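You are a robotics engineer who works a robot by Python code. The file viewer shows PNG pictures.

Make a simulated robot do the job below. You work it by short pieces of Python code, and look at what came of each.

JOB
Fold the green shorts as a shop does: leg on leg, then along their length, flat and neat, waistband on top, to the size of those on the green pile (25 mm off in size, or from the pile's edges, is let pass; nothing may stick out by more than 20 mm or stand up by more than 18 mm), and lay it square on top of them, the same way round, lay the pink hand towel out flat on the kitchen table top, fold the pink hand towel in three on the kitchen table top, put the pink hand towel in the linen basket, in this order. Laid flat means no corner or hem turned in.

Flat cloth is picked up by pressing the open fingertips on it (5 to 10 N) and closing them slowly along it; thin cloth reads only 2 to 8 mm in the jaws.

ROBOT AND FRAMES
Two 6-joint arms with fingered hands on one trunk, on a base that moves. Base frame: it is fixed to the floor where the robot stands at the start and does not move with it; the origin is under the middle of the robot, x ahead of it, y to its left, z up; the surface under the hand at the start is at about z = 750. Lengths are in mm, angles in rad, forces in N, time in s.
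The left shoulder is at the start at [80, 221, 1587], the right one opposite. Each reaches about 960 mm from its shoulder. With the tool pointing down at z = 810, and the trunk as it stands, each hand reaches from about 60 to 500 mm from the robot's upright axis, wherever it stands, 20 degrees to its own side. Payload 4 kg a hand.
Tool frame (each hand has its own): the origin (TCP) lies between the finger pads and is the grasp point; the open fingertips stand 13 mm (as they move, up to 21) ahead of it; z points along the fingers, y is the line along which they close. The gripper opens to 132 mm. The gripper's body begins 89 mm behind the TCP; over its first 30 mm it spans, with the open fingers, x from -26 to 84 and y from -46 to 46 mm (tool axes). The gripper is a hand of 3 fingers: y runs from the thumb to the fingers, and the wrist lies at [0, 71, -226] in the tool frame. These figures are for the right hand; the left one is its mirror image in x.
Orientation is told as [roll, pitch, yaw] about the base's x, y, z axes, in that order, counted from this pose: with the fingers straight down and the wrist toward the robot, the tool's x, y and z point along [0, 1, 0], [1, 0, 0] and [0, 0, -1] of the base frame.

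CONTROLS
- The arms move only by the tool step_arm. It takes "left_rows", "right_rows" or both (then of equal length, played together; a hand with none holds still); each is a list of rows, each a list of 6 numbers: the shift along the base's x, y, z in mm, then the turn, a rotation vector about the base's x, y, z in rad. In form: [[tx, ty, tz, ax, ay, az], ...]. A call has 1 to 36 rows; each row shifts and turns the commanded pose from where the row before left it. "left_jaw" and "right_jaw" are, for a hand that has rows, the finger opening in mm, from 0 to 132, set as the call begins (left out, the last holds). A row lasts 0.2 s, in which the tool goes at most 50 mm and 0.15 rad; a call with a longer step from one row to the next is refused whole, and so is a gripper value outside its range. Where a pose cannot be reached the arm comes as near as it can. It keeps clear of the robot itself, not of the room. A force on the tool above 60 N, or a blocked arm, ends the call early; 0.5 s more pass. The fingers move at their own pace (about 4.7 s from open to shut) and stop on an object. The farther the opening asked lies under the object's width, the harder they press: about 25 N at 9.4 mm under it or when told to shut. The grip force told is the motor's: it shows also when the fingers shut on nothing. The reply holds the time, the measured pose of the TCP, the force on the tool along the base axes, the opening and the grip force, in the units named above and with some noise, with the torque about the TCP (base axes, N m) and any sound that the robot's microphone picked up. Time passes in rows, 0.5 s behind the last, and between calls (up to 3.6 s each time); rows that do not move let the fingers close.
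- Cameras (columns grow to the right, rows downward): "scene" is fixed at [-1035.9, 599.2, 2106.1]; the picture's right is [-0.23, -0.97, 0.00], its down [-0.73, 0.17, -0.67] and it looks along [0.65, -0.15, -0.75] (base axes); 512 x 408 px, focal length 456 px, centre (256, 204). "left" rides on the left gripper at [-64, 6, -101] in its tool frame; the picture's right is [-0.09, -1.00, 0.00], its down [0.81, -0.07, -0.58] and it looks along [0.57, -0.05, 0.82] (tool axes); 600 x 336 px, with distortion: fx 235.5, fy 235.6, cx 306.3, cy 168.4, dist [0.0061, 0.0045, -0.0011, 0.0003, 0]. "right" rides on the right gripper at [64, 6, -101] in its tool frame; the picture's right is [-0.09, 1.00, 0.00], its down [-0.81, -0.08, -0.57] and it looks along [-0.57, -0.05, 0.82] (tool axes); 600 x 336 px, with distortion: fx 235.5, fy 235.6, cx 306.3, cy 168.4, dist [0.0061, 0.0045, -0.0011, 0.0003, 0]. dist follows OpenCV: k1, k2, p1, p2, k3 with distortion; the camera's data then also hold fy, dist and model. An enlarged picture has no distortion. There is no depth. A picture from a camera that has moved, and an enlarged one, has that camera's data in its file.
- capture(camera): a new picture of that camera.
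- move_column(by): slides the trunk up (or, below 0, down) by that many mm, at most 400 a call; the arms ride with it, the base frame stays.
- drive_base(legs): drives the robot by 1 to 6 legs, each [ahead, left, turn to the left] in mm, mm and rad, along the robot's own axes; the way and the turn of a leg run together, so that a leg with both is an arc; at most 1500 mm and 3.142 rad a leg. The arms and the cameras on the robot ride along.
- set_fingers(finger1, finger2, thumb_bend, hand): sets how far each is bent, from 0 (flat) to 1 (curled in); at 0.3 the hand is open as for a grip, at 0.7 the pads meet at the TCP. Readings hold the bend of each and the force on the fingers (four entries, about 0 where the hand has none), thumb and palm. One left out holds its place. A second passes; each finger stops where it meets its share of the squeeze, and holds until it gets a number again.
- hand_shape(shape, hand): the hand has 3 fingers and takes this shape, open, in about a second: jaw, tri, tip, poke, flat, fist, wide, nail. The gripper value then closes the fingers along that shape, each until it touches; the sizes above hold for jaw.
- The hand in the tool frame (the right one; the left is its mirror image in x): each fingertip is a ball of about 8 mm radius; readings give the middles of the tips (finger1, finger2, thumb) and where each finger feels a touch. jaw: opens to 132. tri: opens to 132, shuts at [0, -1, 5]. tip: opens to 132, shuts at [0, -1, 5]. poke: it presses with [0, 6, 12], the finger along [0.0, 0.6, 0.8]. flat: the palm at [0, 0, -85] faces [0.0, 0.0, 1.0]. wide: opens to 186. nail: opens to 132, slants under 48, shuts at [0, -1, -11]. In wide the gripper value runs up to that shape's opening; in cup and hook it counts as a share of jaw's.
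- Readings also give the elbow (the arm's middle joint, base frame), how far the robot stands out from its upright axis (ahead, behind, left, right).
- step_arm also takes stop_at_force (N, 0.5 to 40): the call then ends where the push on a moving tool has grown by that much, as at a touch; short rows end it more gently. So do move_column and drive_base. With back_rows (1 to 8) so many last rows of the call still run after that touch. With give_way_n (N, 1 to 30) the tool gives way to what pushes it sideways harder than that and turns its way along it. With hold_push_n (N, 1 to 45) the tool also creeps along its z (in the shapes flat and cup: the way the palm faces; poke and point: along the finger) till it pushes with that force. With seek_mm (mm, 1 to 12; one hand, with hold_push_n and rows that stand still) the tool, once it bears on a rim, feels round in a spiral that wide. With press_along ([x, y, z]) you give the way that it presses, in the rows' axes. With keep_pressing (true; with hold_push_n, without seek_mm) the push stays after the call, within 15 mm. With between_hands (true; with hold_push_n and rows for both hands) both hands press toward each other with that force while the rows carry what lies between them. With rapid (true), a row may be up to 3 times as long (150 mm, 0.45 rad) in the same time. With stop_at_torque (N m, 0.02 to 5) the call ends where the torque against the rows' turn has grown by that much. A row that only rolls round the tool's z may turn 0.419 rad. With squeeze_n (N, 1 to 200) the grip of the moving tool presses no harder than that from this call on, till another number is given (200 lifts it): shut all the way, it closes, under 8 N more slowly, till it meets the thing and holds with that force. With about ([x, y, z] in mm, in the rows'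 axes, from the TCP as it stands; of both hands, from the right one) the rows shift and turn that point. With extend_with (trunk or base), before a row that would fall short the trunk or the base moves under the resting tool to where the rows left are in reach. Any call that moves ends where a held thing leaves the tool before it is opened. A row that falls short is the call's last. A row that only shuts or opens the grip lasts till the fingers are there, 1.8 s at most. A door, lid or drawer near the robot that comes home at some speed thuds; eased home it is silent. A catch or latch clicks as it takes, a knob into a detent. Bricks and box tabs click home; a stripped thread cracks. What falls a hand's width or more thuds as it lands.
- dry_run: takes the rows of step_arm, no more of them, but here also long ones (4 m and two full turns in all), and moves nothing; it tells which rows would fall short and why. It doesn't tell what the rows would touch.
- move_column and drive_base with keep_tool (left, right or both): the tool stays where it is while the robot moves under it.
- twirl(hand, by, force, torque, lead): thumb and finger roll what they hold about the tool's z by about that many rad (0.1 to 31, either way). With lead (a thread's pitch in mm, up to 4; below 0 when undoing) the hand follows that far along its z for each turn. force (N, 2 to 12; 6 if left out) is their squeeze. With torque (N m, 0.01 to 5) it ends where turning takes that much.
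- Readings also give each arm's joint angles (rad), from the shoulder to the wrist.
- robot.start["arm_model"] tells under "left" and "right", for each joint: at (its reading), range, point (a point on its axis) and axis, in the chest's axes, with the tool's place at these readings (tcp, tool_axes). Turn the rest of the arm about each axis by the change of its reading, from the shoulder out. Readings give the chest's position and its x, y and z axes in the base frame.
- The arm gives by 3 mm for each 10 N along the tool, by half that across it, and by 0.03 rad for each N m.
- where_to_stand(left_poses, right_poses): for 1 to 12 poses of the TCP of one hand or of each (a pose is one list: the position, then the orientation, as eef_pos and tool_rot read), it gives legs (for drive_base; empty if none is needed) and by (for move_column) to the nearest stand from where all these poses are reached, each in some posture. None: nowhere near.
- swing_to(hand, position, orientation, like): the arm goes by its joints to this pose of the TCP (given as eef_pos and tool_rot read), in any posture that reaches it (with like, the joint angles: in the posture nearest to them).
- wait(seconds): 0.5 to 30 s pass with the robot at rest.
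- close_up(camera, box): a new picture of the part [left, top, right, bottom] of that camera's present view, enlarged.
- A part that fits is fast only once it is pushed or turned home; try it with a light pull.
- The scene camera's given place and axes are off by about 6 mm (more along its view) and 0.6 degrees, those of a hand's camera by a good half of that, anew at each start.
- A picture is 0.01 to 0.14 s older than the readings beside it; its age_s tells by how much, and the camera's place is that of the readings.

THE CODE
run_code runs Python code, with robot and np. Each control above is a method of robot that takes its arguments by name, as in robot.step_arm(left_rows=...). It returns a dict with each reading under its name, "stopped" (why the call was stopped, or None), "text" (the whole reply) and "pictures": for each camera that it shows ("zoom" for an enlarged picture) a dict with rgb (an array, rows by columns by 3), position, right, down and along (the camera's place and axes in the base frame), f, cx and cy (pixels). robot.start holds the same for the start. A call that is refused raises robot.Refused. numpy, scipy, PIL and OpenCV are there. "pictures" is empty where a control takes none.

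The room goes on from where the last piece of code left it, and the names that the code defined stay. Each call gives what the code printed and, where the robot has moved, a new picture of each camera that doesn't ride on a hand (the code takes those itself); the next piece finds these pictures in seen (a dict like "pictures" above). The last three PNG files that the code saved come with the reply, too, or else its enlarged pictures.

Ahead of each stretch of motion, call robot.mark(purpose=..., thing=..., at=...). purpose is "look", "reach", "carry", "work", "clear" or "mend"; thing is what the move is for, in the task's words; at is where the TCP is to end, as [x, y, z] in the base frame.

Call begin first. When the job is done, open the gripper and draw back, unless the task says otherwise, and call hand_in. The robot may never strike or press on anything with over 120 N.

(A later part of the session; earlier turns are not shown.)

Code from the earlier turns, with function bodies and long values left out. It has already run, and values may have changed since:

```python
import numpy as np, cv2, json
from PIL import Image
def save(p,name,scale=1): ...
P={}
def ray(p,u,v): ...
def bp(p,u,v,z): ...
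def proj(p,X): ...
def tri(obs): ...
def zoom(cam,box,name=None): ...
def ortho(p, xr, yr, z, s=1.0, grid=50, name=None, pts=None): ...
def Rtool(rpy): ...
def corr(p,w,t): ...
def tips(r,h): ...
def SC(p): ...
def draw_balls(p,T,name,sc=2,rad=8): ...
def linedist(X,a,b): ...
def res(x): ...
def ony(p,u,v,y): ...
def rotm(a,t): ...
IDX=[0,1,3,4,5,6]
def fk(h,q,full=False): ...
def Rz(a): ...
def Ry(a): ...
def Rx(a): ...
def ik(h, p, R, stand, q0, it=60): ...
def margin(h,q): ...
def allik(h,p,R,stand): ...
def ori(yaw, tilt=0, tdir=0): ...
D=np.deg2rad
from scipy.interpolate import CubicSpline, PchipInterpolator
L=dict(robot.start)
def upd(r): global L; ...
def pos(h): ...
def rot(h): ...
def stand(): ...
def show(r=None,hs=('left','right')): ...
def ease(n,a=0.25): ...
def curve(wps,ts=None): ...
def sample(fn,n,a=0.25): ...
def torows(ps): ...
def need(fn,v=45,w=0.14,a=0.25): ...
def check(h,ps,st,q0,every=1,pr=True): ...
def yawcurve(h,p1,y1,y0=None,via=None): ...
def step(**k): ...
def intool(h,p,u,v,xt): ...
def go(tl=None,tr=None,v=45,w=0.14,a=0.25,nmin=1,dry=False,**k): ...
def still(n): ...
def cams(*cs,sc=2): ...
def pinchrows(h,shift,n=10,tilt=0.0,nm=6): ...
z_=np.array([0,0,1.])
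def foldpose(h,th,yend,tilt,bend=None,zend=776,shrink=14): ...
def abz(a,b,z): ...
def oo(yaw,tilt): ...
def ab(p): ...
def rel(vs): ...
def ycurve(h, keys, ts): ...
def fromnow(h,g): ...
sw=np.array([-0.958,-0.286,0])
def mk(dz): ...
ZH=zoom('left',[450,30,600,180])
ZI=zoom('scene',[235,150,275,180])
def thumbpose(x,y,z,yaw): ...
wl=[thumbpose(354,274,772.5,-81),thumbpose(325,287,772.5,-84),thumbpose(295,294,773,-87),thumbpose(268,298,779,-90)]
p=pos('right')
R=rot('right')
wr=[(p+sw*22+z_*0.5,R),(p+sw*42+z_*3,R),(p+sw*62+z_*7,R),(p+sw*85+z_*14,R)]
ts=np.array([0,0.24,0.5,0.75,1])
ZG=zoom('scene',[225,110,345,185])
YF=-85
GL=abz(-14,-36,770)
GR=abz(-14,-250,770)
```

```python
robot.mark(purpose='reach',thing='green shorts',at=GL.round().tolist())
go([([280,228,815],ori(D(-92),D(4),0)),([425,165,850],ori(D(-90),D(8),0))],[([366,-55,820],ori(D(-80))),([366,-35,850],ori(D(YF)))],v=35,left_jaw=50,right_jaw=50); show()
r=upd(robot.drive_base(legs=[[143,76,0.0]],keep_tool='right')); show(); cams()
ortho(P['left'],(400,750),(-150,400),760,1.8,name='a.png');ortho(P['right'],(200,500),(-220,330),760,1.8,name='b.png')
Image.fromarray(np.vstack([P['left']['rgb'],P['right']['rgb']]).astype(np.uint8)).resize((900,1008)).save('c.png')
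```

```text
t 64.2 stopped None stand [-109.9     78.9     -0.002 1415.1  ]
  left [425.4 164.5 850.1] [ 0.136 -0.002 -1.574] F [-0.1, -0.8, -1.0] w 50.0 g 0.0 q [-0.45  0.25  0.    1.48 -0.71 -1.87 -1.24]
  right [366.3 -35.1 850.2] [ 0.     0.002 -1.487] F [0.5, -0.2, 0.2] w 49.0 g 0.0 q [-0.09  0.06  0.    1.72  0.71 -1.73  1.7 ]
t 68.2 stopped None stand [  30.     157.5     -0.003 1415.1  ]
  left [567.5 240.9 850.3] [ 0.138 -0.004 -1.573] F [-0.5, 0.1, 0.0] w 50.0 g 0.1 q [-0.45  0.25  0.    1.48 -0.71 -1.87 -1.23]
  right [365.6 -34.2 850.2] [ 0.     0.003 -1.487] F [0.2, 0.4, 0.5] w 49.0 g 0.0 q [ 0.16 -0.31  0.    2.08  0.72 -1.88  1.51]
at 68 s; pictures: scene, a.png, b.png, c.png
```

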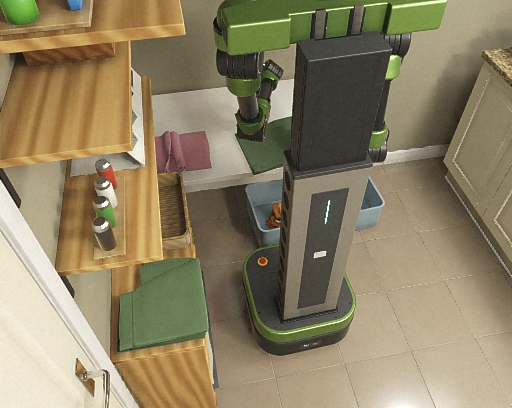

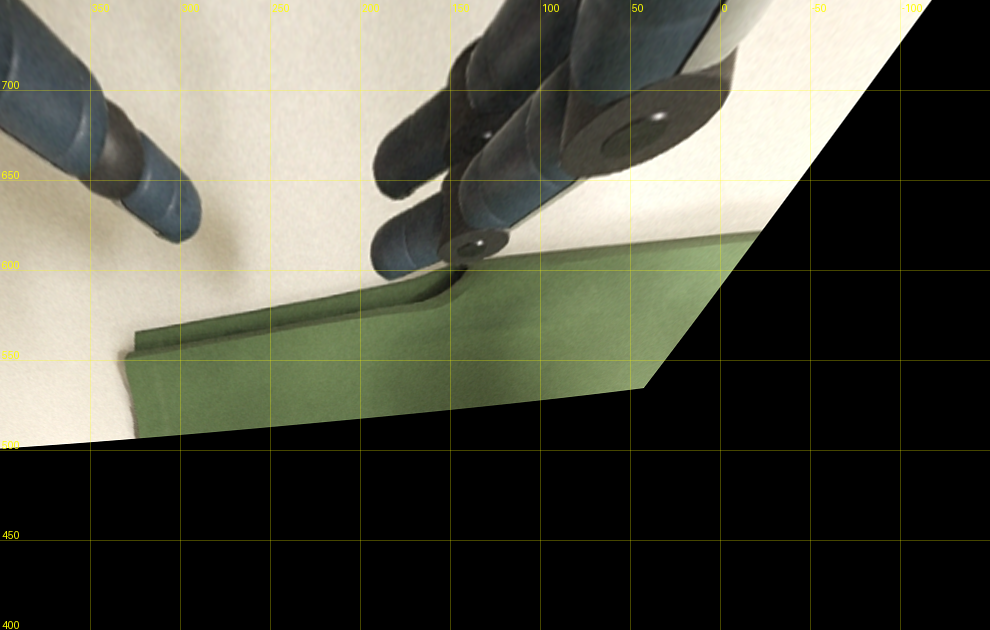

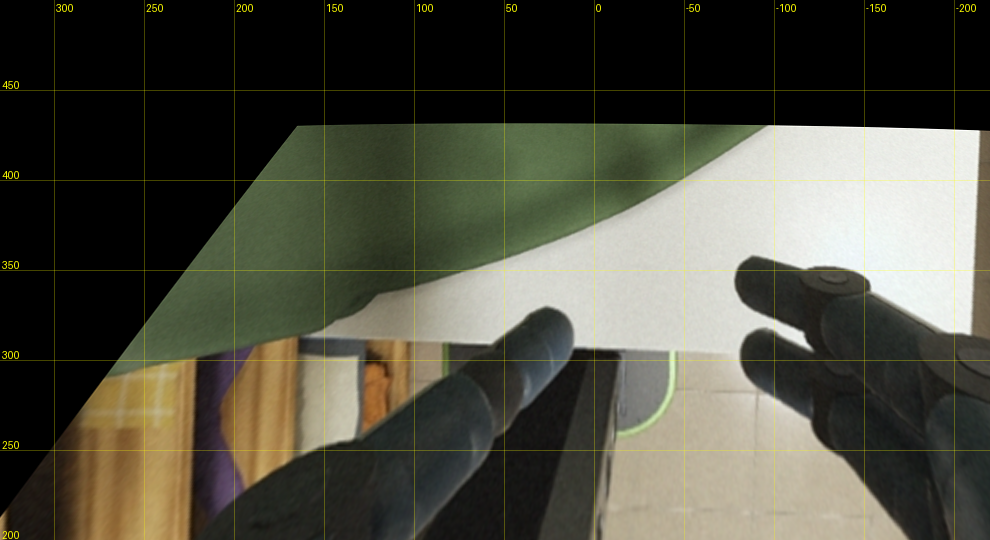

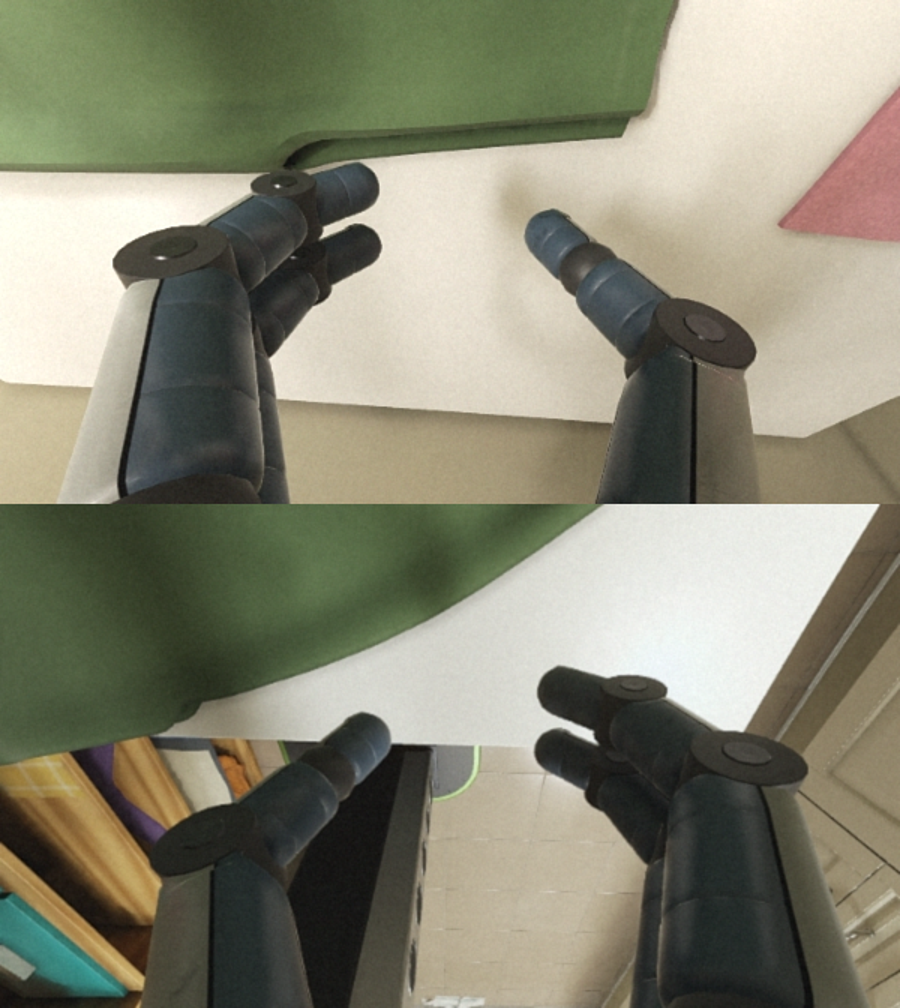

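```python
GL=abz(-14,-43,780); GR=abz(-14,-247,780); print(GL,GR)
robot.mark(purpose='reach',thing='green shorts',at=abz(-14,-43,769).round().tolist())
go([(GL+[-1,12,32],ori(D(YF))),(GL,ori(D(YF)))],[(GR+[0,-14,32],ori(D(YF))),(GR,ori(D(YF)))],v=32); show()
r=step(left_rows=still(8),right_rows=still(8),hold_push_n=8); show(); cams()
print(L['left_torque'],L['right_torque'],L['left_fingertips'],L['right_fingertips'])
```

```text
[572.3814 133.3122 780.    ] [369.1566 115.5642 780.    ]
t 70.3 stopped None stand [  29.9    157.5     -0.003 1415.1  ]
  left [572.3 133.  779.9] [ 0.003  0.002 -1.487] F [-0.2, 0.0, 1.2] w 50.0 g 0.1 q [-0.59  0.58  0.    0.75 -0.54 -1.78 -0.88]
  right [369.3 115.4 780. ] [ 0.     0.002 -1.487] F [0.4, -0.4, 1.2] w 49.0 g 0.1 q [-0.39 -0.25  0.    1.83  0.68 -1.38  1.81]
t 72.6 stopped None stand [  29.9    157.5     -0.003 1415.2  ]
  left [572.6 132.2 768.2] [ 0.005 -0.004 -1.487] F [-0.9, 0.4, 7.8] w 50.3 g 0.0 q [-0.59  0.61  0.    0.67 -0.53 -1.73 -0.85]
  right [368.9 115.2 767.8] [ 0.002  0.002 -1.487] F [-0.8, 0.5, 5.4] w 49.6 g 0.1 q [-0.39 -0.25  0.    1.79  0.68 -1.35  1.78]
[-0.25, -0.01, 0.0] [-0.14, 0.04, 0.0] [[-11.9, 32.2, 5.1], [12.6, 33.1, 5.0], [-0.8, -33.4, 4.7]] [[12.2, 33.5, 4.5], [-11.9, 33.0, 4.6], [-0.4, -33.6, 4.6]]
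at 73 s; pictures: scene, left.png, right.png
```

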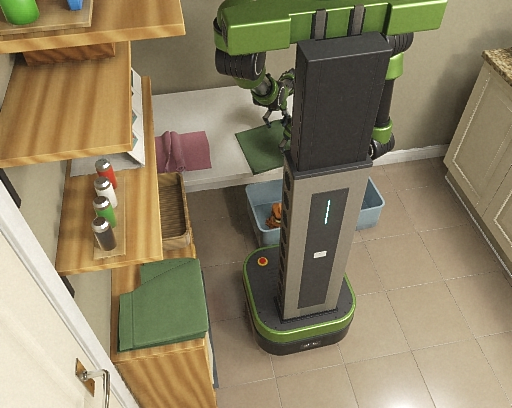

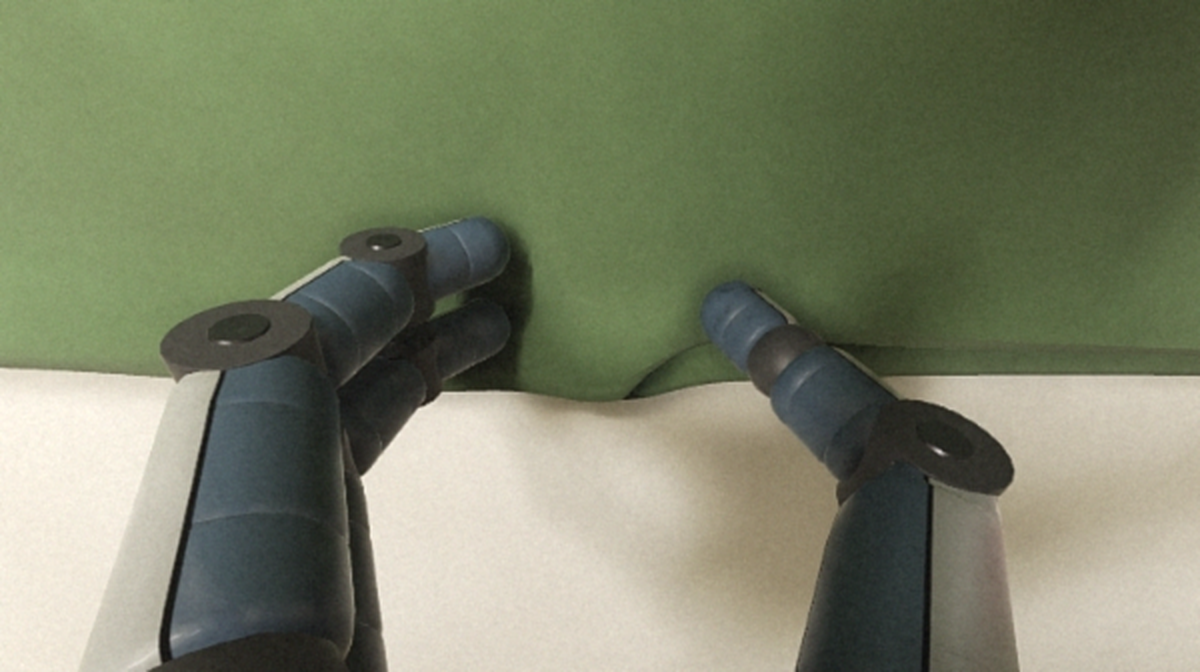

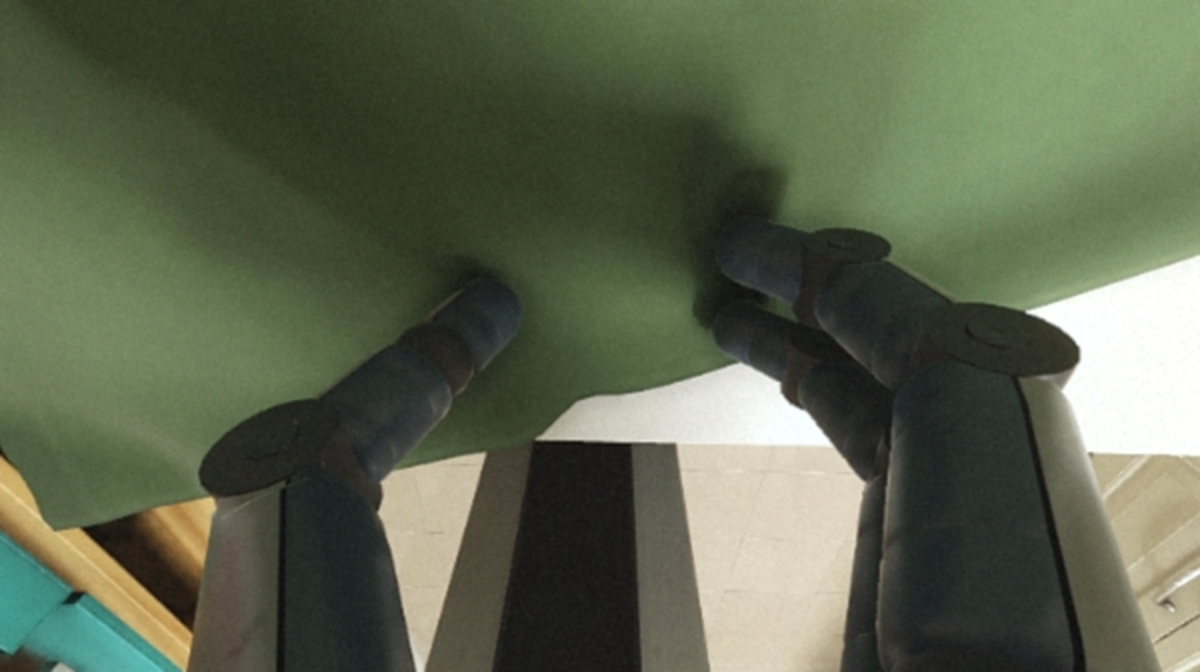

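```python
r=step(left_rows=pinchrows('left',0,n=4,tilt=0.022),right_rows=pinchrows('right',0,n=4,tilt=0.018),hold_push_n=9); show(); print(L['left_torque'],L['right_torque'])
```

```text
t 73.9 stopped None stand [  29.9    157.5     -0.003 1415.2  ]
  left [572.9 132.5 767.7] [ 0.002 -0.021 -1.487] F [-2.9, 0.1, 9.7] w 49.6 g 0.1 q [-0.58  0.6   0.    0.68 -0.52 -1.72 -0.86]
  right [368.8 115.8 767.3] [ 0.005 -0.019 -1.487] F [-1.2, 0.3, 7.9] w 50.0 g 0.0 q [-0.41 -0.24  0.    1.79  0.66 -1.34  1.8 ]
[0.04, -0.14, -0.03] [0.0, -0.01, 0.01]
at 74 s; pictures: scene
```

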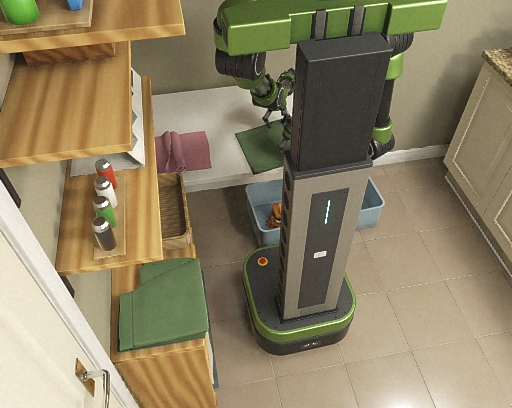

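```python
r=step(left_rows=still(13),right_rows=still(13),left_jaw=0,right_jaw=0,hold_push_n=9); show(); cams()
print(L['left_fingertips'],L['right_fingertips'])
ZG=zoom('scene',[225,110,305,180]); save(ZG,'c.png',2)
```

```text
t 79.1 stopped None stand [  29.9    157.5     -0.003 1415.1  ]
  left [573.  132.2 766.9] [ 0.002 -0.021 -1.485] F [-0.5, -0.9, 8.9] w 11.9 g 24.8 q [-0.59  0.6   0.    0.68 -0.52 -1.72 -0.86]
  right [369.9 115.9 768.3] [ 0.007 -0.016 -1.489] F [1.2, 1.3, 9.1] w 9.9 g 25.3 q [-0.41 -0.25  0.    1.79  0.66 -1.34  1.8 ]
[[-12.6, 6.6, 4.1], [12.1, 6.5, 4.4], [0.0, -14.0, 1.3]] [[11.6, 8.5, 4.0], [-12.1, 7.9, 4.2], [1.2, -14.0, 2.4]]
at 79 s; pictures: scene, left.png, right.png, c.png
```

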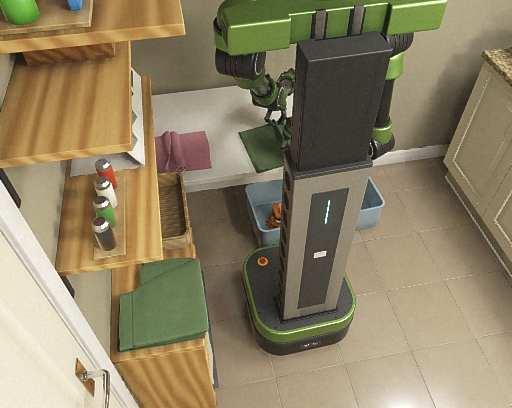

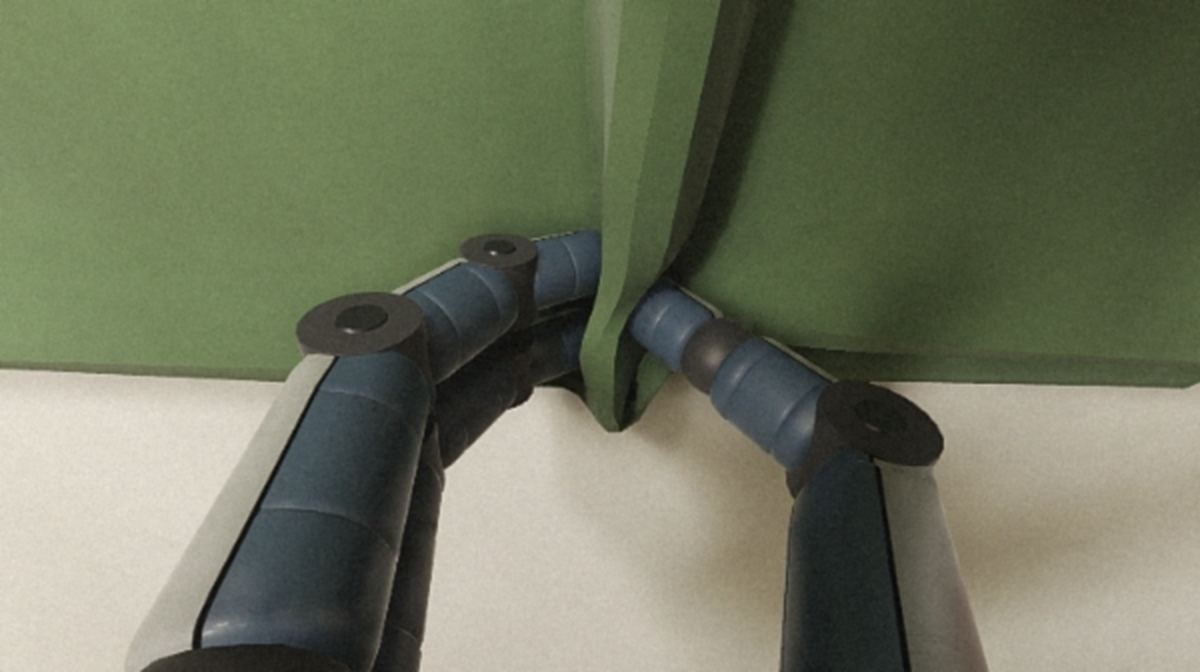

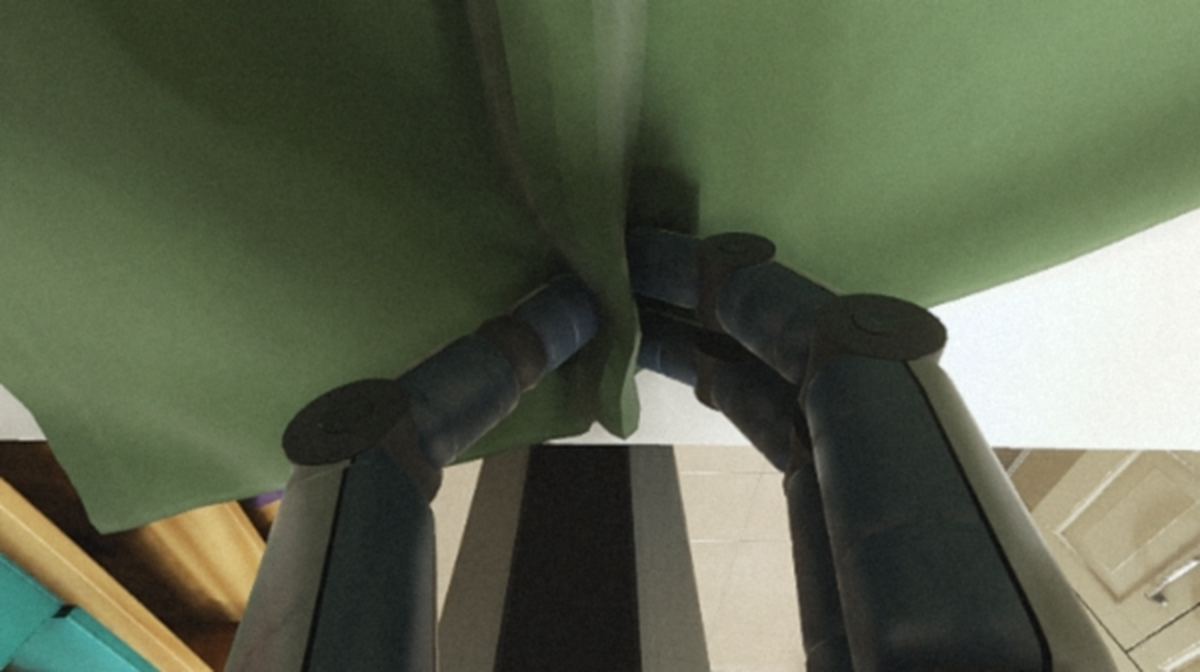

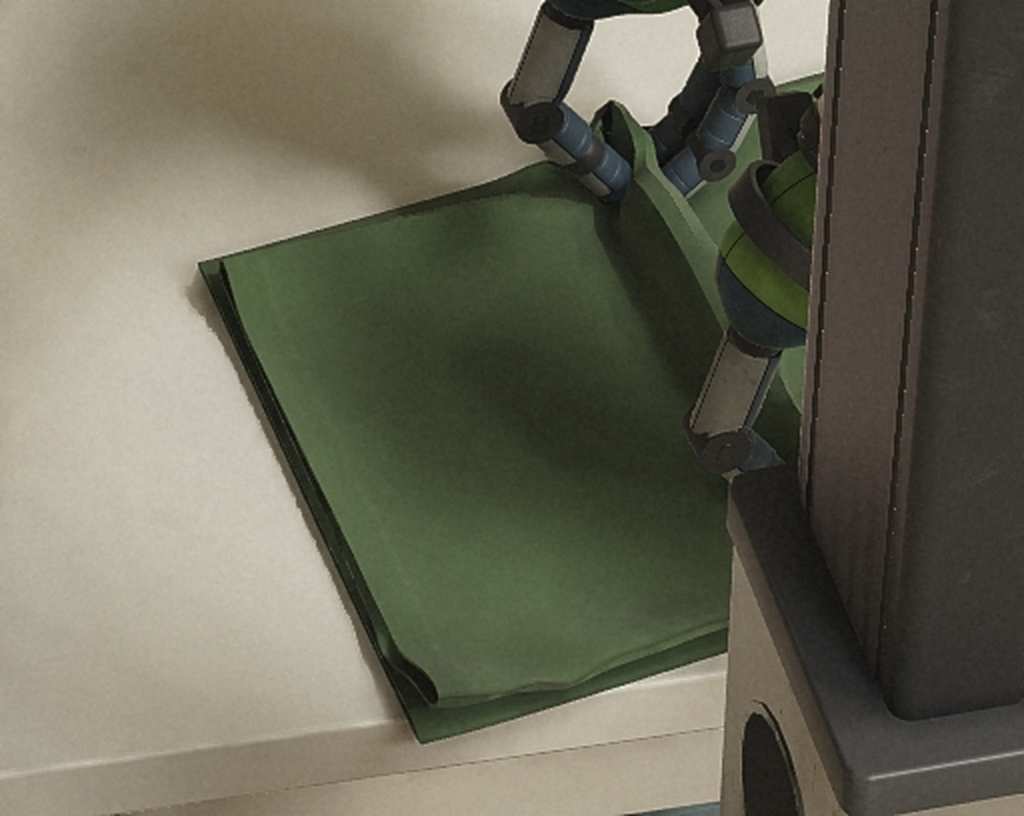

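```python
HW=np.linalg.norm(pos('left')-pos('right'))/2; c0=(pos('left')+pos('right'))/2; print(HW,c0)
def pair(keys,ts,hw=None):
    f=PchipInterpolator(ts,np.array(keys,float))  # x,y,z,facing deg,tilt deg
    def mk(sg):
        def g(s):
            v=f(s); ph=D(v[3]); return v[:3]+sg*(hw or HW)*np.array([-np.sin(ph),np.cos(ph),0]),ori(ph,D(v[4]),ph)
        return g
    return mk(1),mk(-1)
def armgap(ql,qr,st):
    B=Rz(st[2]); C=np.array([st[0],st[1],st[3]]); out=[]
    S=[]
    for h,q in(('left',ql),('right',qr)):
        t,R,pts,_=fk(h,q); t_=np.linspace(0,1,15)[:,None]
        S.append(np.vstack([a+t_*(b-a) for a,b in((pts[1],pts[3]),(pts[3],pts[5]),(pts[5],pts[6]),(pts[6],t))]))
    return np.linalg.norm(S[0][:,None]-S[1][None],axis=2).min()
def check2(gl,gr,st,ql,qr,n=12,pr=True):
    worst=0
    for s in np.linspace(0,1,n+1):
        ql,e1,r1,p1=ik('left',*gl(s),st,ql); qr,e2,r2,p2=ik('right',*gr(s),st,qr); worst=max(worst,e1,e2,r1*200,r2*200)
        if pr: print(round(s,2),'L',round(e1),ql[IDX].round(2),p1[3].round(),p1[5].round(),'R',round(e2),qr[IDX].round(2),p2[3].round(),'gap',round(armgap(ql,qr,st)))
    return ql,qr,worst
st=stand()
gl,gr=pair([[*c0,-85,0],[471,124,900,-85,15],[471,124,1045,-85,40]],[0,0.48,1])
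ql,qr,w=check2(gl,gr,st,L['left_joint angles'],L['right_joint angles'],6)
gl,gr=pair([[471,124,1045,-85,40],[485,135,1085,-55,55],[510,157,1090,0,70]],[0,0.37,1])
ql,qr,w=check2(gl,gr,st,ql,qr,6)
st2=(-239,40,D(89),1415)
gl,gr=pair([[-239,520,1090,89,70],[-239,700,1075,89,88],[-239,855,1060,89,90],[-239,740,940,89,78],[-239,620,810,89,55]],[0,0.25,0.5,0.75,1])
ql,qr,w=check2(gl,gr,st2,ql,qr,8)
```

```text
101.87892323734091 [471.45 124.05 767.6 ]
0.0 L 0 [-0.59  0.64  0.61 -0.53 -1.71 -0.84] [ 320.  236. 1138.] [579.  63. 993.] R 0 [-0.39 -0.24  1.78  0.68 -1.36  1.78] [  60.  -83. 1042.] gap 144
0.17 L 0 [-0.56  0.51  0.98 -0.5  -1.87 -0.97] [ 292.  261. 1108.] [ 577.   80. 1044.] R 0 [-0.44 -0.23  1.92  0.58 -1.47  1.93] [  63.  -84. 1041.] gap 124
0.33 L 0 [-0.53  0.45  1.22 -0.46 -1.96 -1.06] [ 279.  277. 1096.] [ 575.  101. 1094.] R 0 [-0.51 -0.2   2.04  0.48 -1.6   2.06] [  75.  -81. 1040.] gap 108
0.5 L 8 [-0.49  0.42  1.41 -0.39 -2.01 -1.13] [ 274.  289. 1090.] [ 573.  126. 1142.] R 0 [-0.58 -0.14  2.12  0.38 -1.76  2.18] [  95.  -71. 1038.] gap 95
0.67 L 24 [-0.45  0.41  1.57 -0.3  -2.01 -1.17] [ 274.  298. 1087.] [ 570.  155. 1188.] R 0 [-0.66 -0.05  2.18  0.27 -1.95  2.26] [ 122.  -52. 1039.] gap 87
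0.83 L 38 [-0.39  0.41  1.7  -0.17 -2.01 -1.18] [ 278.  308. 1087.] [ 567.  188. 1231.] R 34 [-0.74  0.06  2.2   0.15 -2.01  2.31] [ 151.  -24. 1043.] gap 76
1.0 L 50 [-0.32  0.42  1.81  0.   -2.01 -1.15] [ 285.  319. 1088.] [ 563.  224. 1268.] R 88 [-0.82  0.19  2.2   0.   -2.01  2.3 ] [ 183.   16. 1055.] gap 66
0.0 L 50 [-0.32  0.42  1.81  0.   -2.01 -1.15] [ 285.  319. 1088.] [ 563.  224. 1268.] R 88 [-0.82  0.19  2.2   0.   -2.01  2.3 ] [ 183.   16. 1055.] gap 66
0.17 L 52 [-0.23  0.34  1.97  0.14 -2.01 -0.92] [ 265.  341. 1075.] [ 534.  275. 1278.] R 117 [-0.87  0.21  2.26 -0.2  -2.01  1.96] [ 183.   25. 1057.] gap 97
0.33 L 41 [-0.18  0.23  2.13  0.22 -2.01 -0.69] [ 231.  356. 1060.] [ 494.  308. 1277.] R 118 [-0.92  0.16  2.34 -0.41 -2.01  1.59] [ 167.   13. 1051.] gap 120
0.5 L 17 [-0.16  0.1   2.26  0.21 -2.01 -0.47] [ 185.  366. 1047.] [ 448.  322. 1264.] R 87 [-0.9   0.04  2.39 -0.5  -2.01  1.29] [ 141.  -21. 1042.] gap 140
0.67 L 0 [-0.2  -0.03  2.38  0.13 -1.95 -0.24] [ 135.  373. 1040.] [ 399.  318. 1253.] R 44 [-0.83 -0.07  2.44 -0.5  -2.01  1.01] [ 115.  -56. 1038.] gap 172
0.83 L 0 [-0.32 -0.15  2.46 -0.03 -1.84  0.05] [  92.  384. 1039.] [ 355.  296. 1242.] R 0 [-0.7  -0.17  2.48 -0.42 -1.99  0.72] [  89.  -79. 1039.] gap 204
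1.0 L 0 [-0.51 -0.21  2.48 -0.25 -1.8   0.39] [  73.  398. 1041.] [ 322.  259. 1234.] R 0 [-0.51 -0.21  2.48 -0.25 -1.8   0.39] [  73.  -83. 1040.] gap 204
0.0 L 0 [-0.47 -0.22  2.49 -0.23 -1.79  0.36] [-478.   82. 1042.] [-344.  334. 1234.] R 0 [-0.54 -0.19  2.47 -0.27 -1.81  0.42] [   3.   85. 1040.] gap 204
0.12 L 0 [-0.36 -0.13  2.25 -0.24 -1.43  0.31] [-460.  112. 1039.] [-345.  402. 1185.] R 0 [-0.44 -0.1   2.22 -0.29 -1.45  0.37] [ -14.  114. 1038.] gap 204
0.25 L 0 [-0.29  0.03  1.98 -0.22 -1.2   0.28] [-442.  168. 1042.] [-345.  479. 1154.] R 0 [-0.35  0.05  1.96 -0.28 -1.22  0.34] [ -33.  168. 1043.] gap 204
0.38 L 0 [-0.22  0.26  1.65 -0.19 -1.07  0.24] [-425.  250. 1063.] [-345.  575. 1142.] R 0 [-0.29  0.28  1.63 -0.25 -1.08  0.31] [ -52.  248. 1065.] gap 204
0.5 L 0 [-0.2   0.4   1.42 -0.18 -0.96  0.24] [-418.  298. 1085.] [-345.  631. 1131.] R 0 [-0.26  0.42  1.38 -0.24 -0.96  0.31] [ -59.  296. 1088.] gap 204
0.62 L 0 [-0.21  0.29  1.49 -0.18 -0.99  0.25] [-424.  260. 1067.] [-345.  594. 1099.] R 0 [-0.28  0.31  1.46 -0.24 -1.    0.32] [ -53.  259. 1069.] gap 204
0.75 L 0 [-0.25  0.12  1.58 -0.17 -1.06  0.28] [-434.  204. 1049.] [-345.  536. 1056.] R 0 [-0.31  0.15  1.55 -0.22 -1.07  0.35] [ -41.  203. 1050.] gap 204
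0.88 L 0 [-0.27  0.03  1.6  -0.14 -1.16  0.3 ] [-442.  170. 1042.] [-344.  500. 1026.] R 0 [-0.34  0.05  1.58 -0.17 -1.17  0.36] [ -33.  169. 1043.] gap 204
1.0 L 0 [-0.29 -0.02  1.57 -0.07 -1.31  0.3 ] [-447.  152. 1040.] [-343.  478.  997.] R 0 [-0.35  0.    1.55 -0.09 -1.31  0.36] [ -28.  151. 1040.] gap 204
at 79 s; pictures: none, as the robot has not moved
```

```python
st=(*stand()[:3],1585)
gl,gr=pair([[471,124,938,-85,0],[474,126,1020,-72,12],[480,140,1075,-45,35],[490,157,1090,0,68]],[0,0.2,0.52,1])
ql,qr,w=check2(gl,gr,st,L['left_joint angles'],L['right_joint angles'],10)
st2=(-239,80,D(89),1585)
gl,gr=pair([[-239,540,1090,89,68],[-239,700,1075,89,88],[-239,855,1060,89,90],[-239,740,940,89,78],[-239,620,810,89,55]],[0,0.25,0.5,0.75,1])
ql,qr,w=check2(gl,gr,st2,ql,qr,8)
```

```text
0.0 L 0 [-0.59  0.64  0.61 -0.53 -1.71 -0.84] [ 319.  237. 1307.] [ 579.   63. 1164.] R 0 [-0.39 -0.24  1.78  0.68 -1.36  1.78] [  60.  -83. 1212.] gap 144
0.1 L 0 [-0.53  0.49  1.02 -0.46 -1.91 -0.91] [ 290.  271. 1273.] [ 582.   98. 1217.] R 0 [-0.42 -0.22  1.92  0.58 -1.55  1.83] [  67.  -81. 1211.] gap 134
0.2 L 1 [-0.47  0.41  1.27 -0.37 -2.01 -0.88] [ 272.  294. 1257.] [ 578.  136. 1255.] R 0 [-0.46 -0.19  2.    0.49 -1.72  1.81] [  78.  -78. 1209.] gap 136
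0.3 L 12 [-0.41  0.32  1.46 -0.27 -2.01 -0.8 ] [ 251.  316. 1243.] [ 565.  179. 1280.] R 0 [-0.51 -0.16  2.05  0.38 -1.85  1.75] [  88.  -75. 1209.] gap 146
0.4 L 14 [-0.34  0.23  1.65 -0.16 -2.01 -0.68] [ 224.  337. 1229.] [ 541.  222. 1296.] R 0 [-0.57 -0.15  2.08  0.26 -1.93  1.63] [  93.  -73. 1208.] gap 161
0.5 L 3 [-0.29  0.12  1.8  -0.06 -2.01 -0.55] [ 189.  354. 1218.] [ 509.  257. 1301.] R 0 [-0.62 -0.16  2.11  0.12 -1.96  1.48] [  91.  -76. 1209.] gap 175
0.6 L 0 [-0.26  0.01  1.92  0.01 -1.92 -0.39] [ 149.  368. 1211.] [ 471.  281. 1296.] R 0 [-0.66 -0.19  2.12 -0.01 -1.93  1.31] [  82.  -83. 1209.] gap 188
0.7 L 0 [-0.26 -0.11  2.02  0.03 -1.79 -0.23] [ 105.  380. 1209.] [ 428.  293. 1288.] R 0 [-0.68 -0.24  2.14 -0.13 -1.85  1.14] [  68.  -95. 1211.] gap 198
0.8 L 0 [-0.29 -0.23  2.1   0.01 -1.62 -0.04] [  62.  393. 1212.] [ 385.  294. 1276.] R 0 [-0.67 -0.29  2.15 -0.21 -1.72  0.96] [  51. -108. 1215.] gap 204
0.9 L 0 [-0.39 -0.34  2.13 -0.08 -1.44  0.21] [  28.  412. 1219.] [ 344.  282. 1260.] R 0 [-0.63 -0.35  2.15 -0.26 -1.53  0.77] [  31. -118. 1220.] gap 204
1.0 L 0 [-0.54 -0.4   2.12 -0.25 -1.3   0.56] [  13.  436. 1226.] [ 307.  259. 1240.] R 0 [-0.54 -0.4   2.12 -0.25 -1.31  0.55] [  12. -120. 1225.] gap 204
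0.0 L 0 [-0.5  -0.42  2.13 -0.23 -1.29  0.52] [-515.   60. 1227.] [-344.  359. 1240.] R 0 [-0.58 -0.39  2.12 -0.27 -1.32  0.59] [  42.   64. 1223.] gap 204
0.12 L 0 [-0.41 -0.29  1.89 -0.32 -0.95  0.51] [-486.   98. 1215.] [-345.  410. 1187.] R 0 [-0.48 -0.26  1.87 -0.38 -0.98  0.59] [  13.  100. 1213.] gap 204
0.25 L 0 [-0.32 -0.11  1.63 -0.35 -0.74  0.49] [-458.  158. 1209.] [-345.  479. 1154.] R 0 [-0.39 -0.09  1.61 -0.42 -0.77  0.58] [ -17.  159. 1208.] gap 204
0.38 L 0 [-0.25  0.14  1.3  -0.32 -0.63  0.43] [-432.  251. 1220.] [-345.  574. 1142.] R 0 [-0.31  0.17  1.28 -0.4  -0.65  0.53] [ -44.  250. 1222.] gap 204
0.5 L 0 [-0.22  0.33  1.02 -0.34 -0.51  0.44] [-420.  315. 1243.] [-345.  631. 1131.] R 0 [-0.28  0.35  0.98 -0.43 -0.52  0.56] [ -57.  315. 1247.] gap 204
0.62 L 0 [-0.24  0.25  1.04 -0.34 -0.52  0.47] [-424.  287. 1232.] [-345.  594. 1099.] R 0 [-0.3   0.27  1.   -0.43 -0.54  0.58] [ -53.  287. 1234.] gap 204
0.75 L 0 [-0.27  0.13  1.05 -0.31 -0.57  0.49] [-431.  246. 1219.] [-345.  536. 1056.] R 0 [-0.34  0.16  1.02 -0.38 -0.58  0.6 ] [ -45.  246. 1221.] gap 204
0.88 L 0 [-0.31  0.08  1.02 -0.23 -0.64  0.46] [-435.  227. 1215.] [-344.  500. 1026.] R 0 [-0.37  0.1   0.99 -0.28 -0.65  0.56] [ -41.  227. 1216.] gap 204
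1.0 L 0 [-0.33  0.08  0.91 -0.12 -0.75  0.41] [-433.  227. 1215.] [-343.  478.  997.] R 0 [-0.39  0.11  0.88 -0.14 -0.75  0.48] [ -43.  227. 1216.] gap 204
at 79 s; pictures: none, as the robot has not moved
```

```python
robot.mark(purpose='work',thing='green shorts',at=[573,132,938])
upd(robot.move_column(by=170)); show(); cams()
ZG=zoom('scene',[215,80,315,180]); save(ZG,'c.png',2)
```

```text
t 81.6 stopped None stand [  29.9    157.5     -0.003 1585.4  ]
  left [571.6 132.9 931.4] [-0.002 -0.019 -1.487] F [0.0, -1.0, -1.2] w 11.6 g 25.0 q [-0.59  0.6   0.    0.66 -0.52 -1.71 -0.85]
  right [368.8 115.  934.2] [ 0.002 -0.018 -1.487] F [0.6, 0.5, -1.3] w 9.5 g 24.8 q [-0.41 -0.25  0.    1.78  0.66 -1.34  1.8 ]
at 83 s; pictures: scene, left.png, right.png, c.png
```

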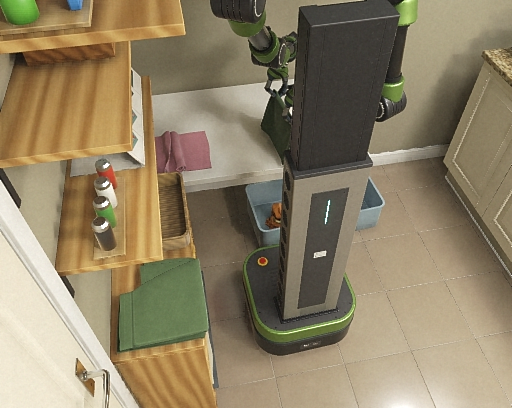

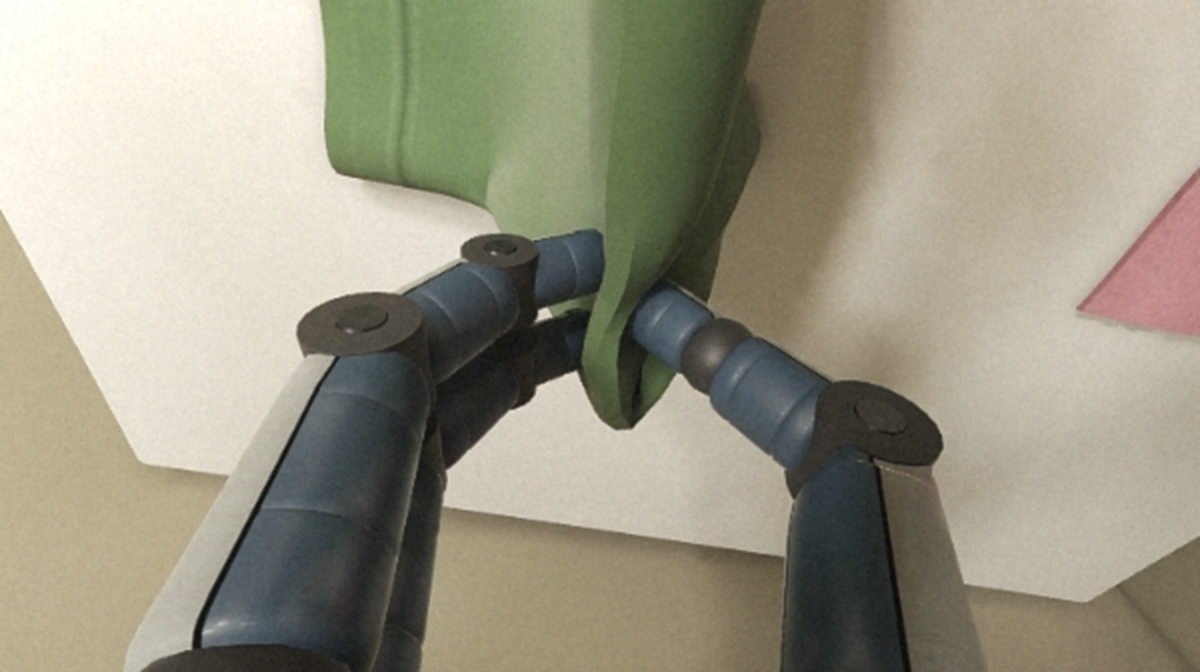

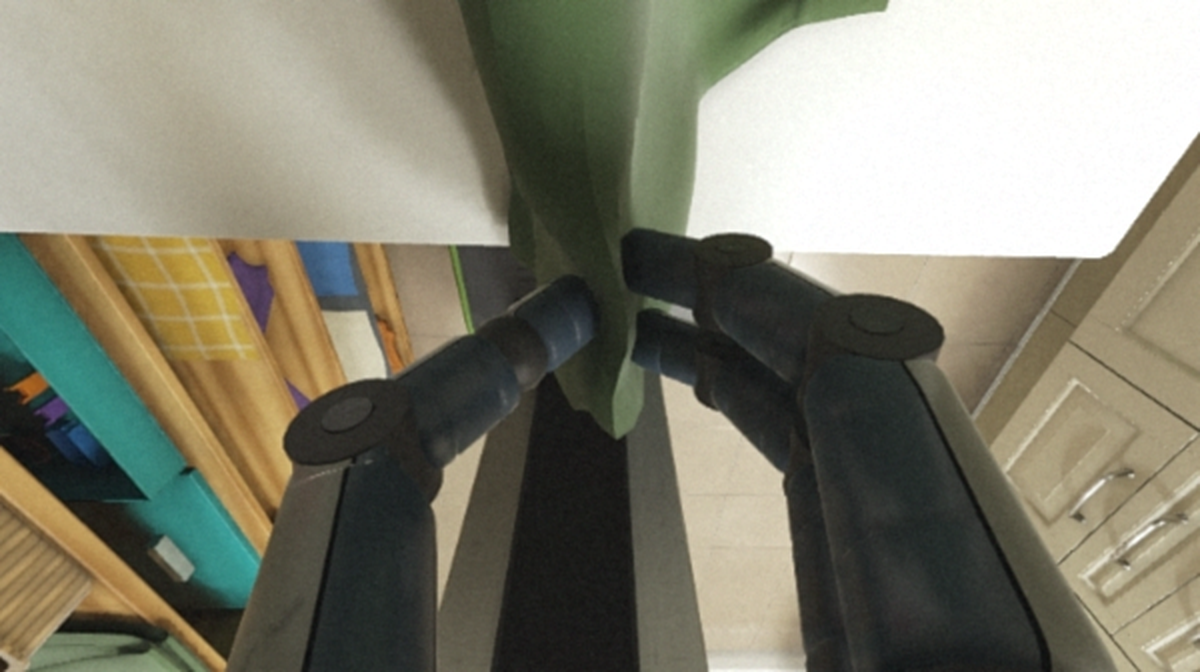

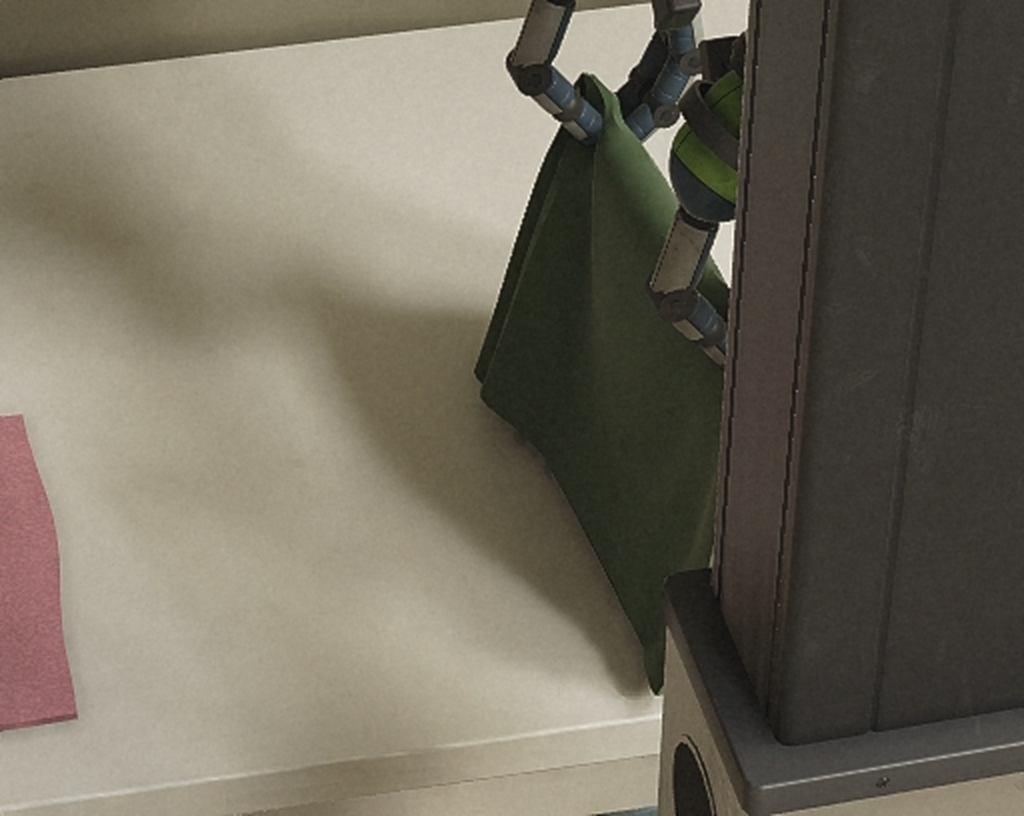

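```python
HW=103.0; c1=(pos('left')+pos('right'))/2; st=stand()
gl,gr=pair([[*c1,-85,0],[480,126,1005,-76,10],[497,138,1055,-48,36],[505,157,1090,0,68]],[0,0.17,0.52,1])
gl,gr=fromnow('left',gl),fromnow('right',gr)
ql,qr,w=check2(gl,gr,st,L['left_joint angles'],L['right_joint angles'],20,pr=False); print(w)
robot.mark(purpose='carry',thing='green shorts',at=[-341,620,810])
go(gl,gr,v=24,w=0.085,a=0.2); show(); cams()
```

```text
0.05778873936210723
t 88.9 stopped None stand [  29.9    157.5     -0.003 1585.   ]
  left [ 506.   260.2 1091.9] [-0.005 -1.189  0.003] F [2.5, -5.5, -3.4] w 11.6 g 25.2 q [-0.51 -0.37  0.    2.11 -0.24 -1.31  0.52]
  right [ 504.5   55.5 1090.4] [-0.012 -1.182  0.012] F [-2.9, 2.1, 1.8] w 9.2 g 25.1 q [-0.52 -0.37  0.    2.11 -0.24 -1.32  0.52]
at 90 s; pictures: scene, left.png, right.png
```

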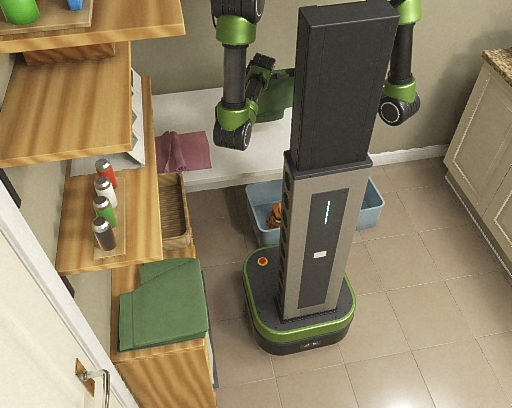

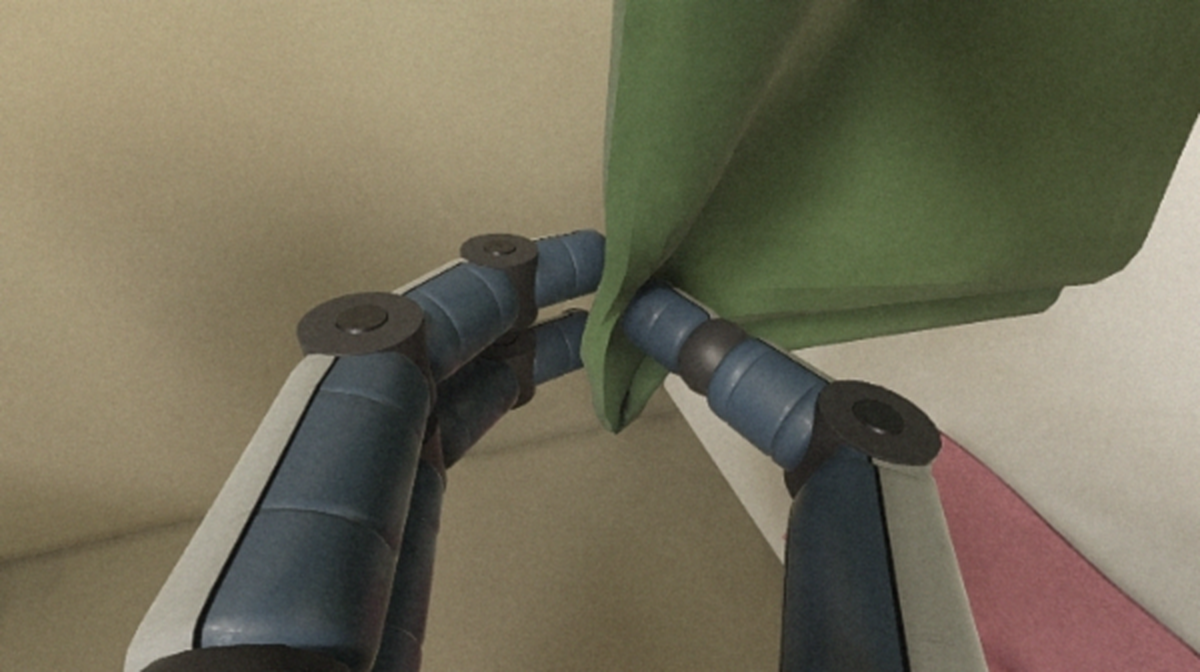

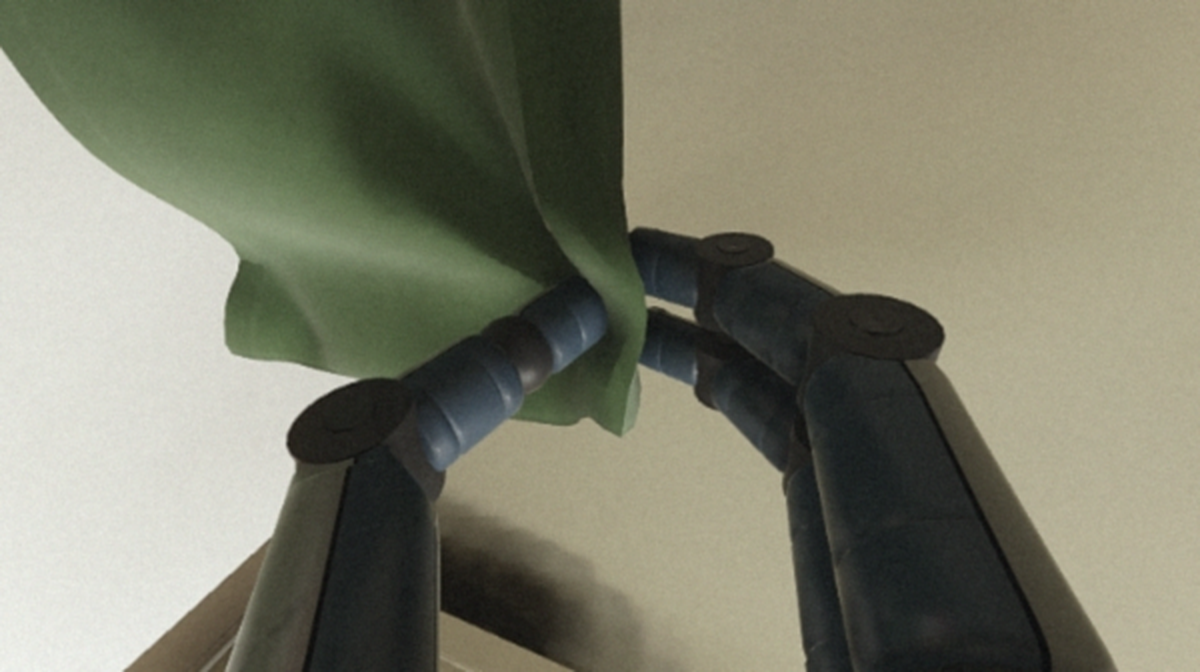

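```python
def legs_to(*poses):
    s=stand(); cur=np.array(s[:3]); out=[]
    for p in poses:
        p=np.array(p,float); th=p[2]-cur[2]; d=Rz(-cur[2])[:2,:2]@(p[:2]-cur[:2])
        V=np.eye(2) if abs(th)<1e-6 else np.array([[np.sin(th),-(1-np.cos(th))],[1-np.cos(th),np.sin(th)]])/th
        u=np.linalg.solve(V,d); out.append([float(u[0]),float(u[1]),float(th)]); cur=p
    return out
def sweep(legs,pts,n=4):
    cur=np.array(stand()[:3])
    for a,l,th in legs:
        for i in range(n):
            for k in range(20):
                cur[:2]+=Rz(cur[2]+th/n/40)[:2,:2]@np.array([a,l])/n/20; cur[2]+=th/n/20
            print(cur[:2].round(),round(np.rad2deg(cur[2])),[(cur[:2]+Rz(cur[2])[:2,:2]@np.array(p)).round().tolist() for p in pts])
legs=legs_to((-165,55,D(35)),(-239,75,D(89))); print(legs); sweep(legs,[(505,140),(505,-170)])
upd(robot.drive_base(legs=legs)); show(); cams()
ZG=zoom('scene',[100,190,290,380]); save(ZG,'c.png',2)
```

```text
[[-220.0821407311725, -40.10009908005591, 0.6138652381980153], [-17.730935718018, 77.56666672322947, 0.9424777960769379]]
[-24. 143.] 9 [[454.0, 358.0], [501.0, 51.0]]
[-75. 121.] 17 [[364.0, 406.0], [457.0, 110.0]]
[-123.   92.] 26 [[268.0, 440.0], [405.0, 162.0]]
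[-165.   55.] 35 [[168.0, 459.0], [346.0, 205.0]]
[-181.   66.] 49 [[49.0, 537.0], [281.0, 332.0]]
[-200.   74.] 62 [[-86.0, 585.0], [188.0, 440.0]]
[-219.   77.] 75 [[-228.0, 601.0], [72.0, 523.0]]
[-239.   75.] 89 [[-370.0, 582.0], [-60.0, 577.0]]
t 98.1 stopped None stand [-240.4     72.9      1.546 1585.   ]
  left [-330.5  550.7 1091.4] [ 0.    -1.189  1.541] F [5.8, 1.5, -3.4] w 11.6 g 24.8 q [-0.5  -0.38  0.    2.11 -0.24 -1.31  0.52]
  right [-125.7  545.2 1090.7] [-0.014 -1.185  1.56 ] F [-2.5, -1.5, 2.1] w 8.8 g 25.0 q [-0.52 -0.37  0.    2.11 -0.24 -1.31  0.52]
at 99 s; pictures: scene, left.png, right.png, c.png
```

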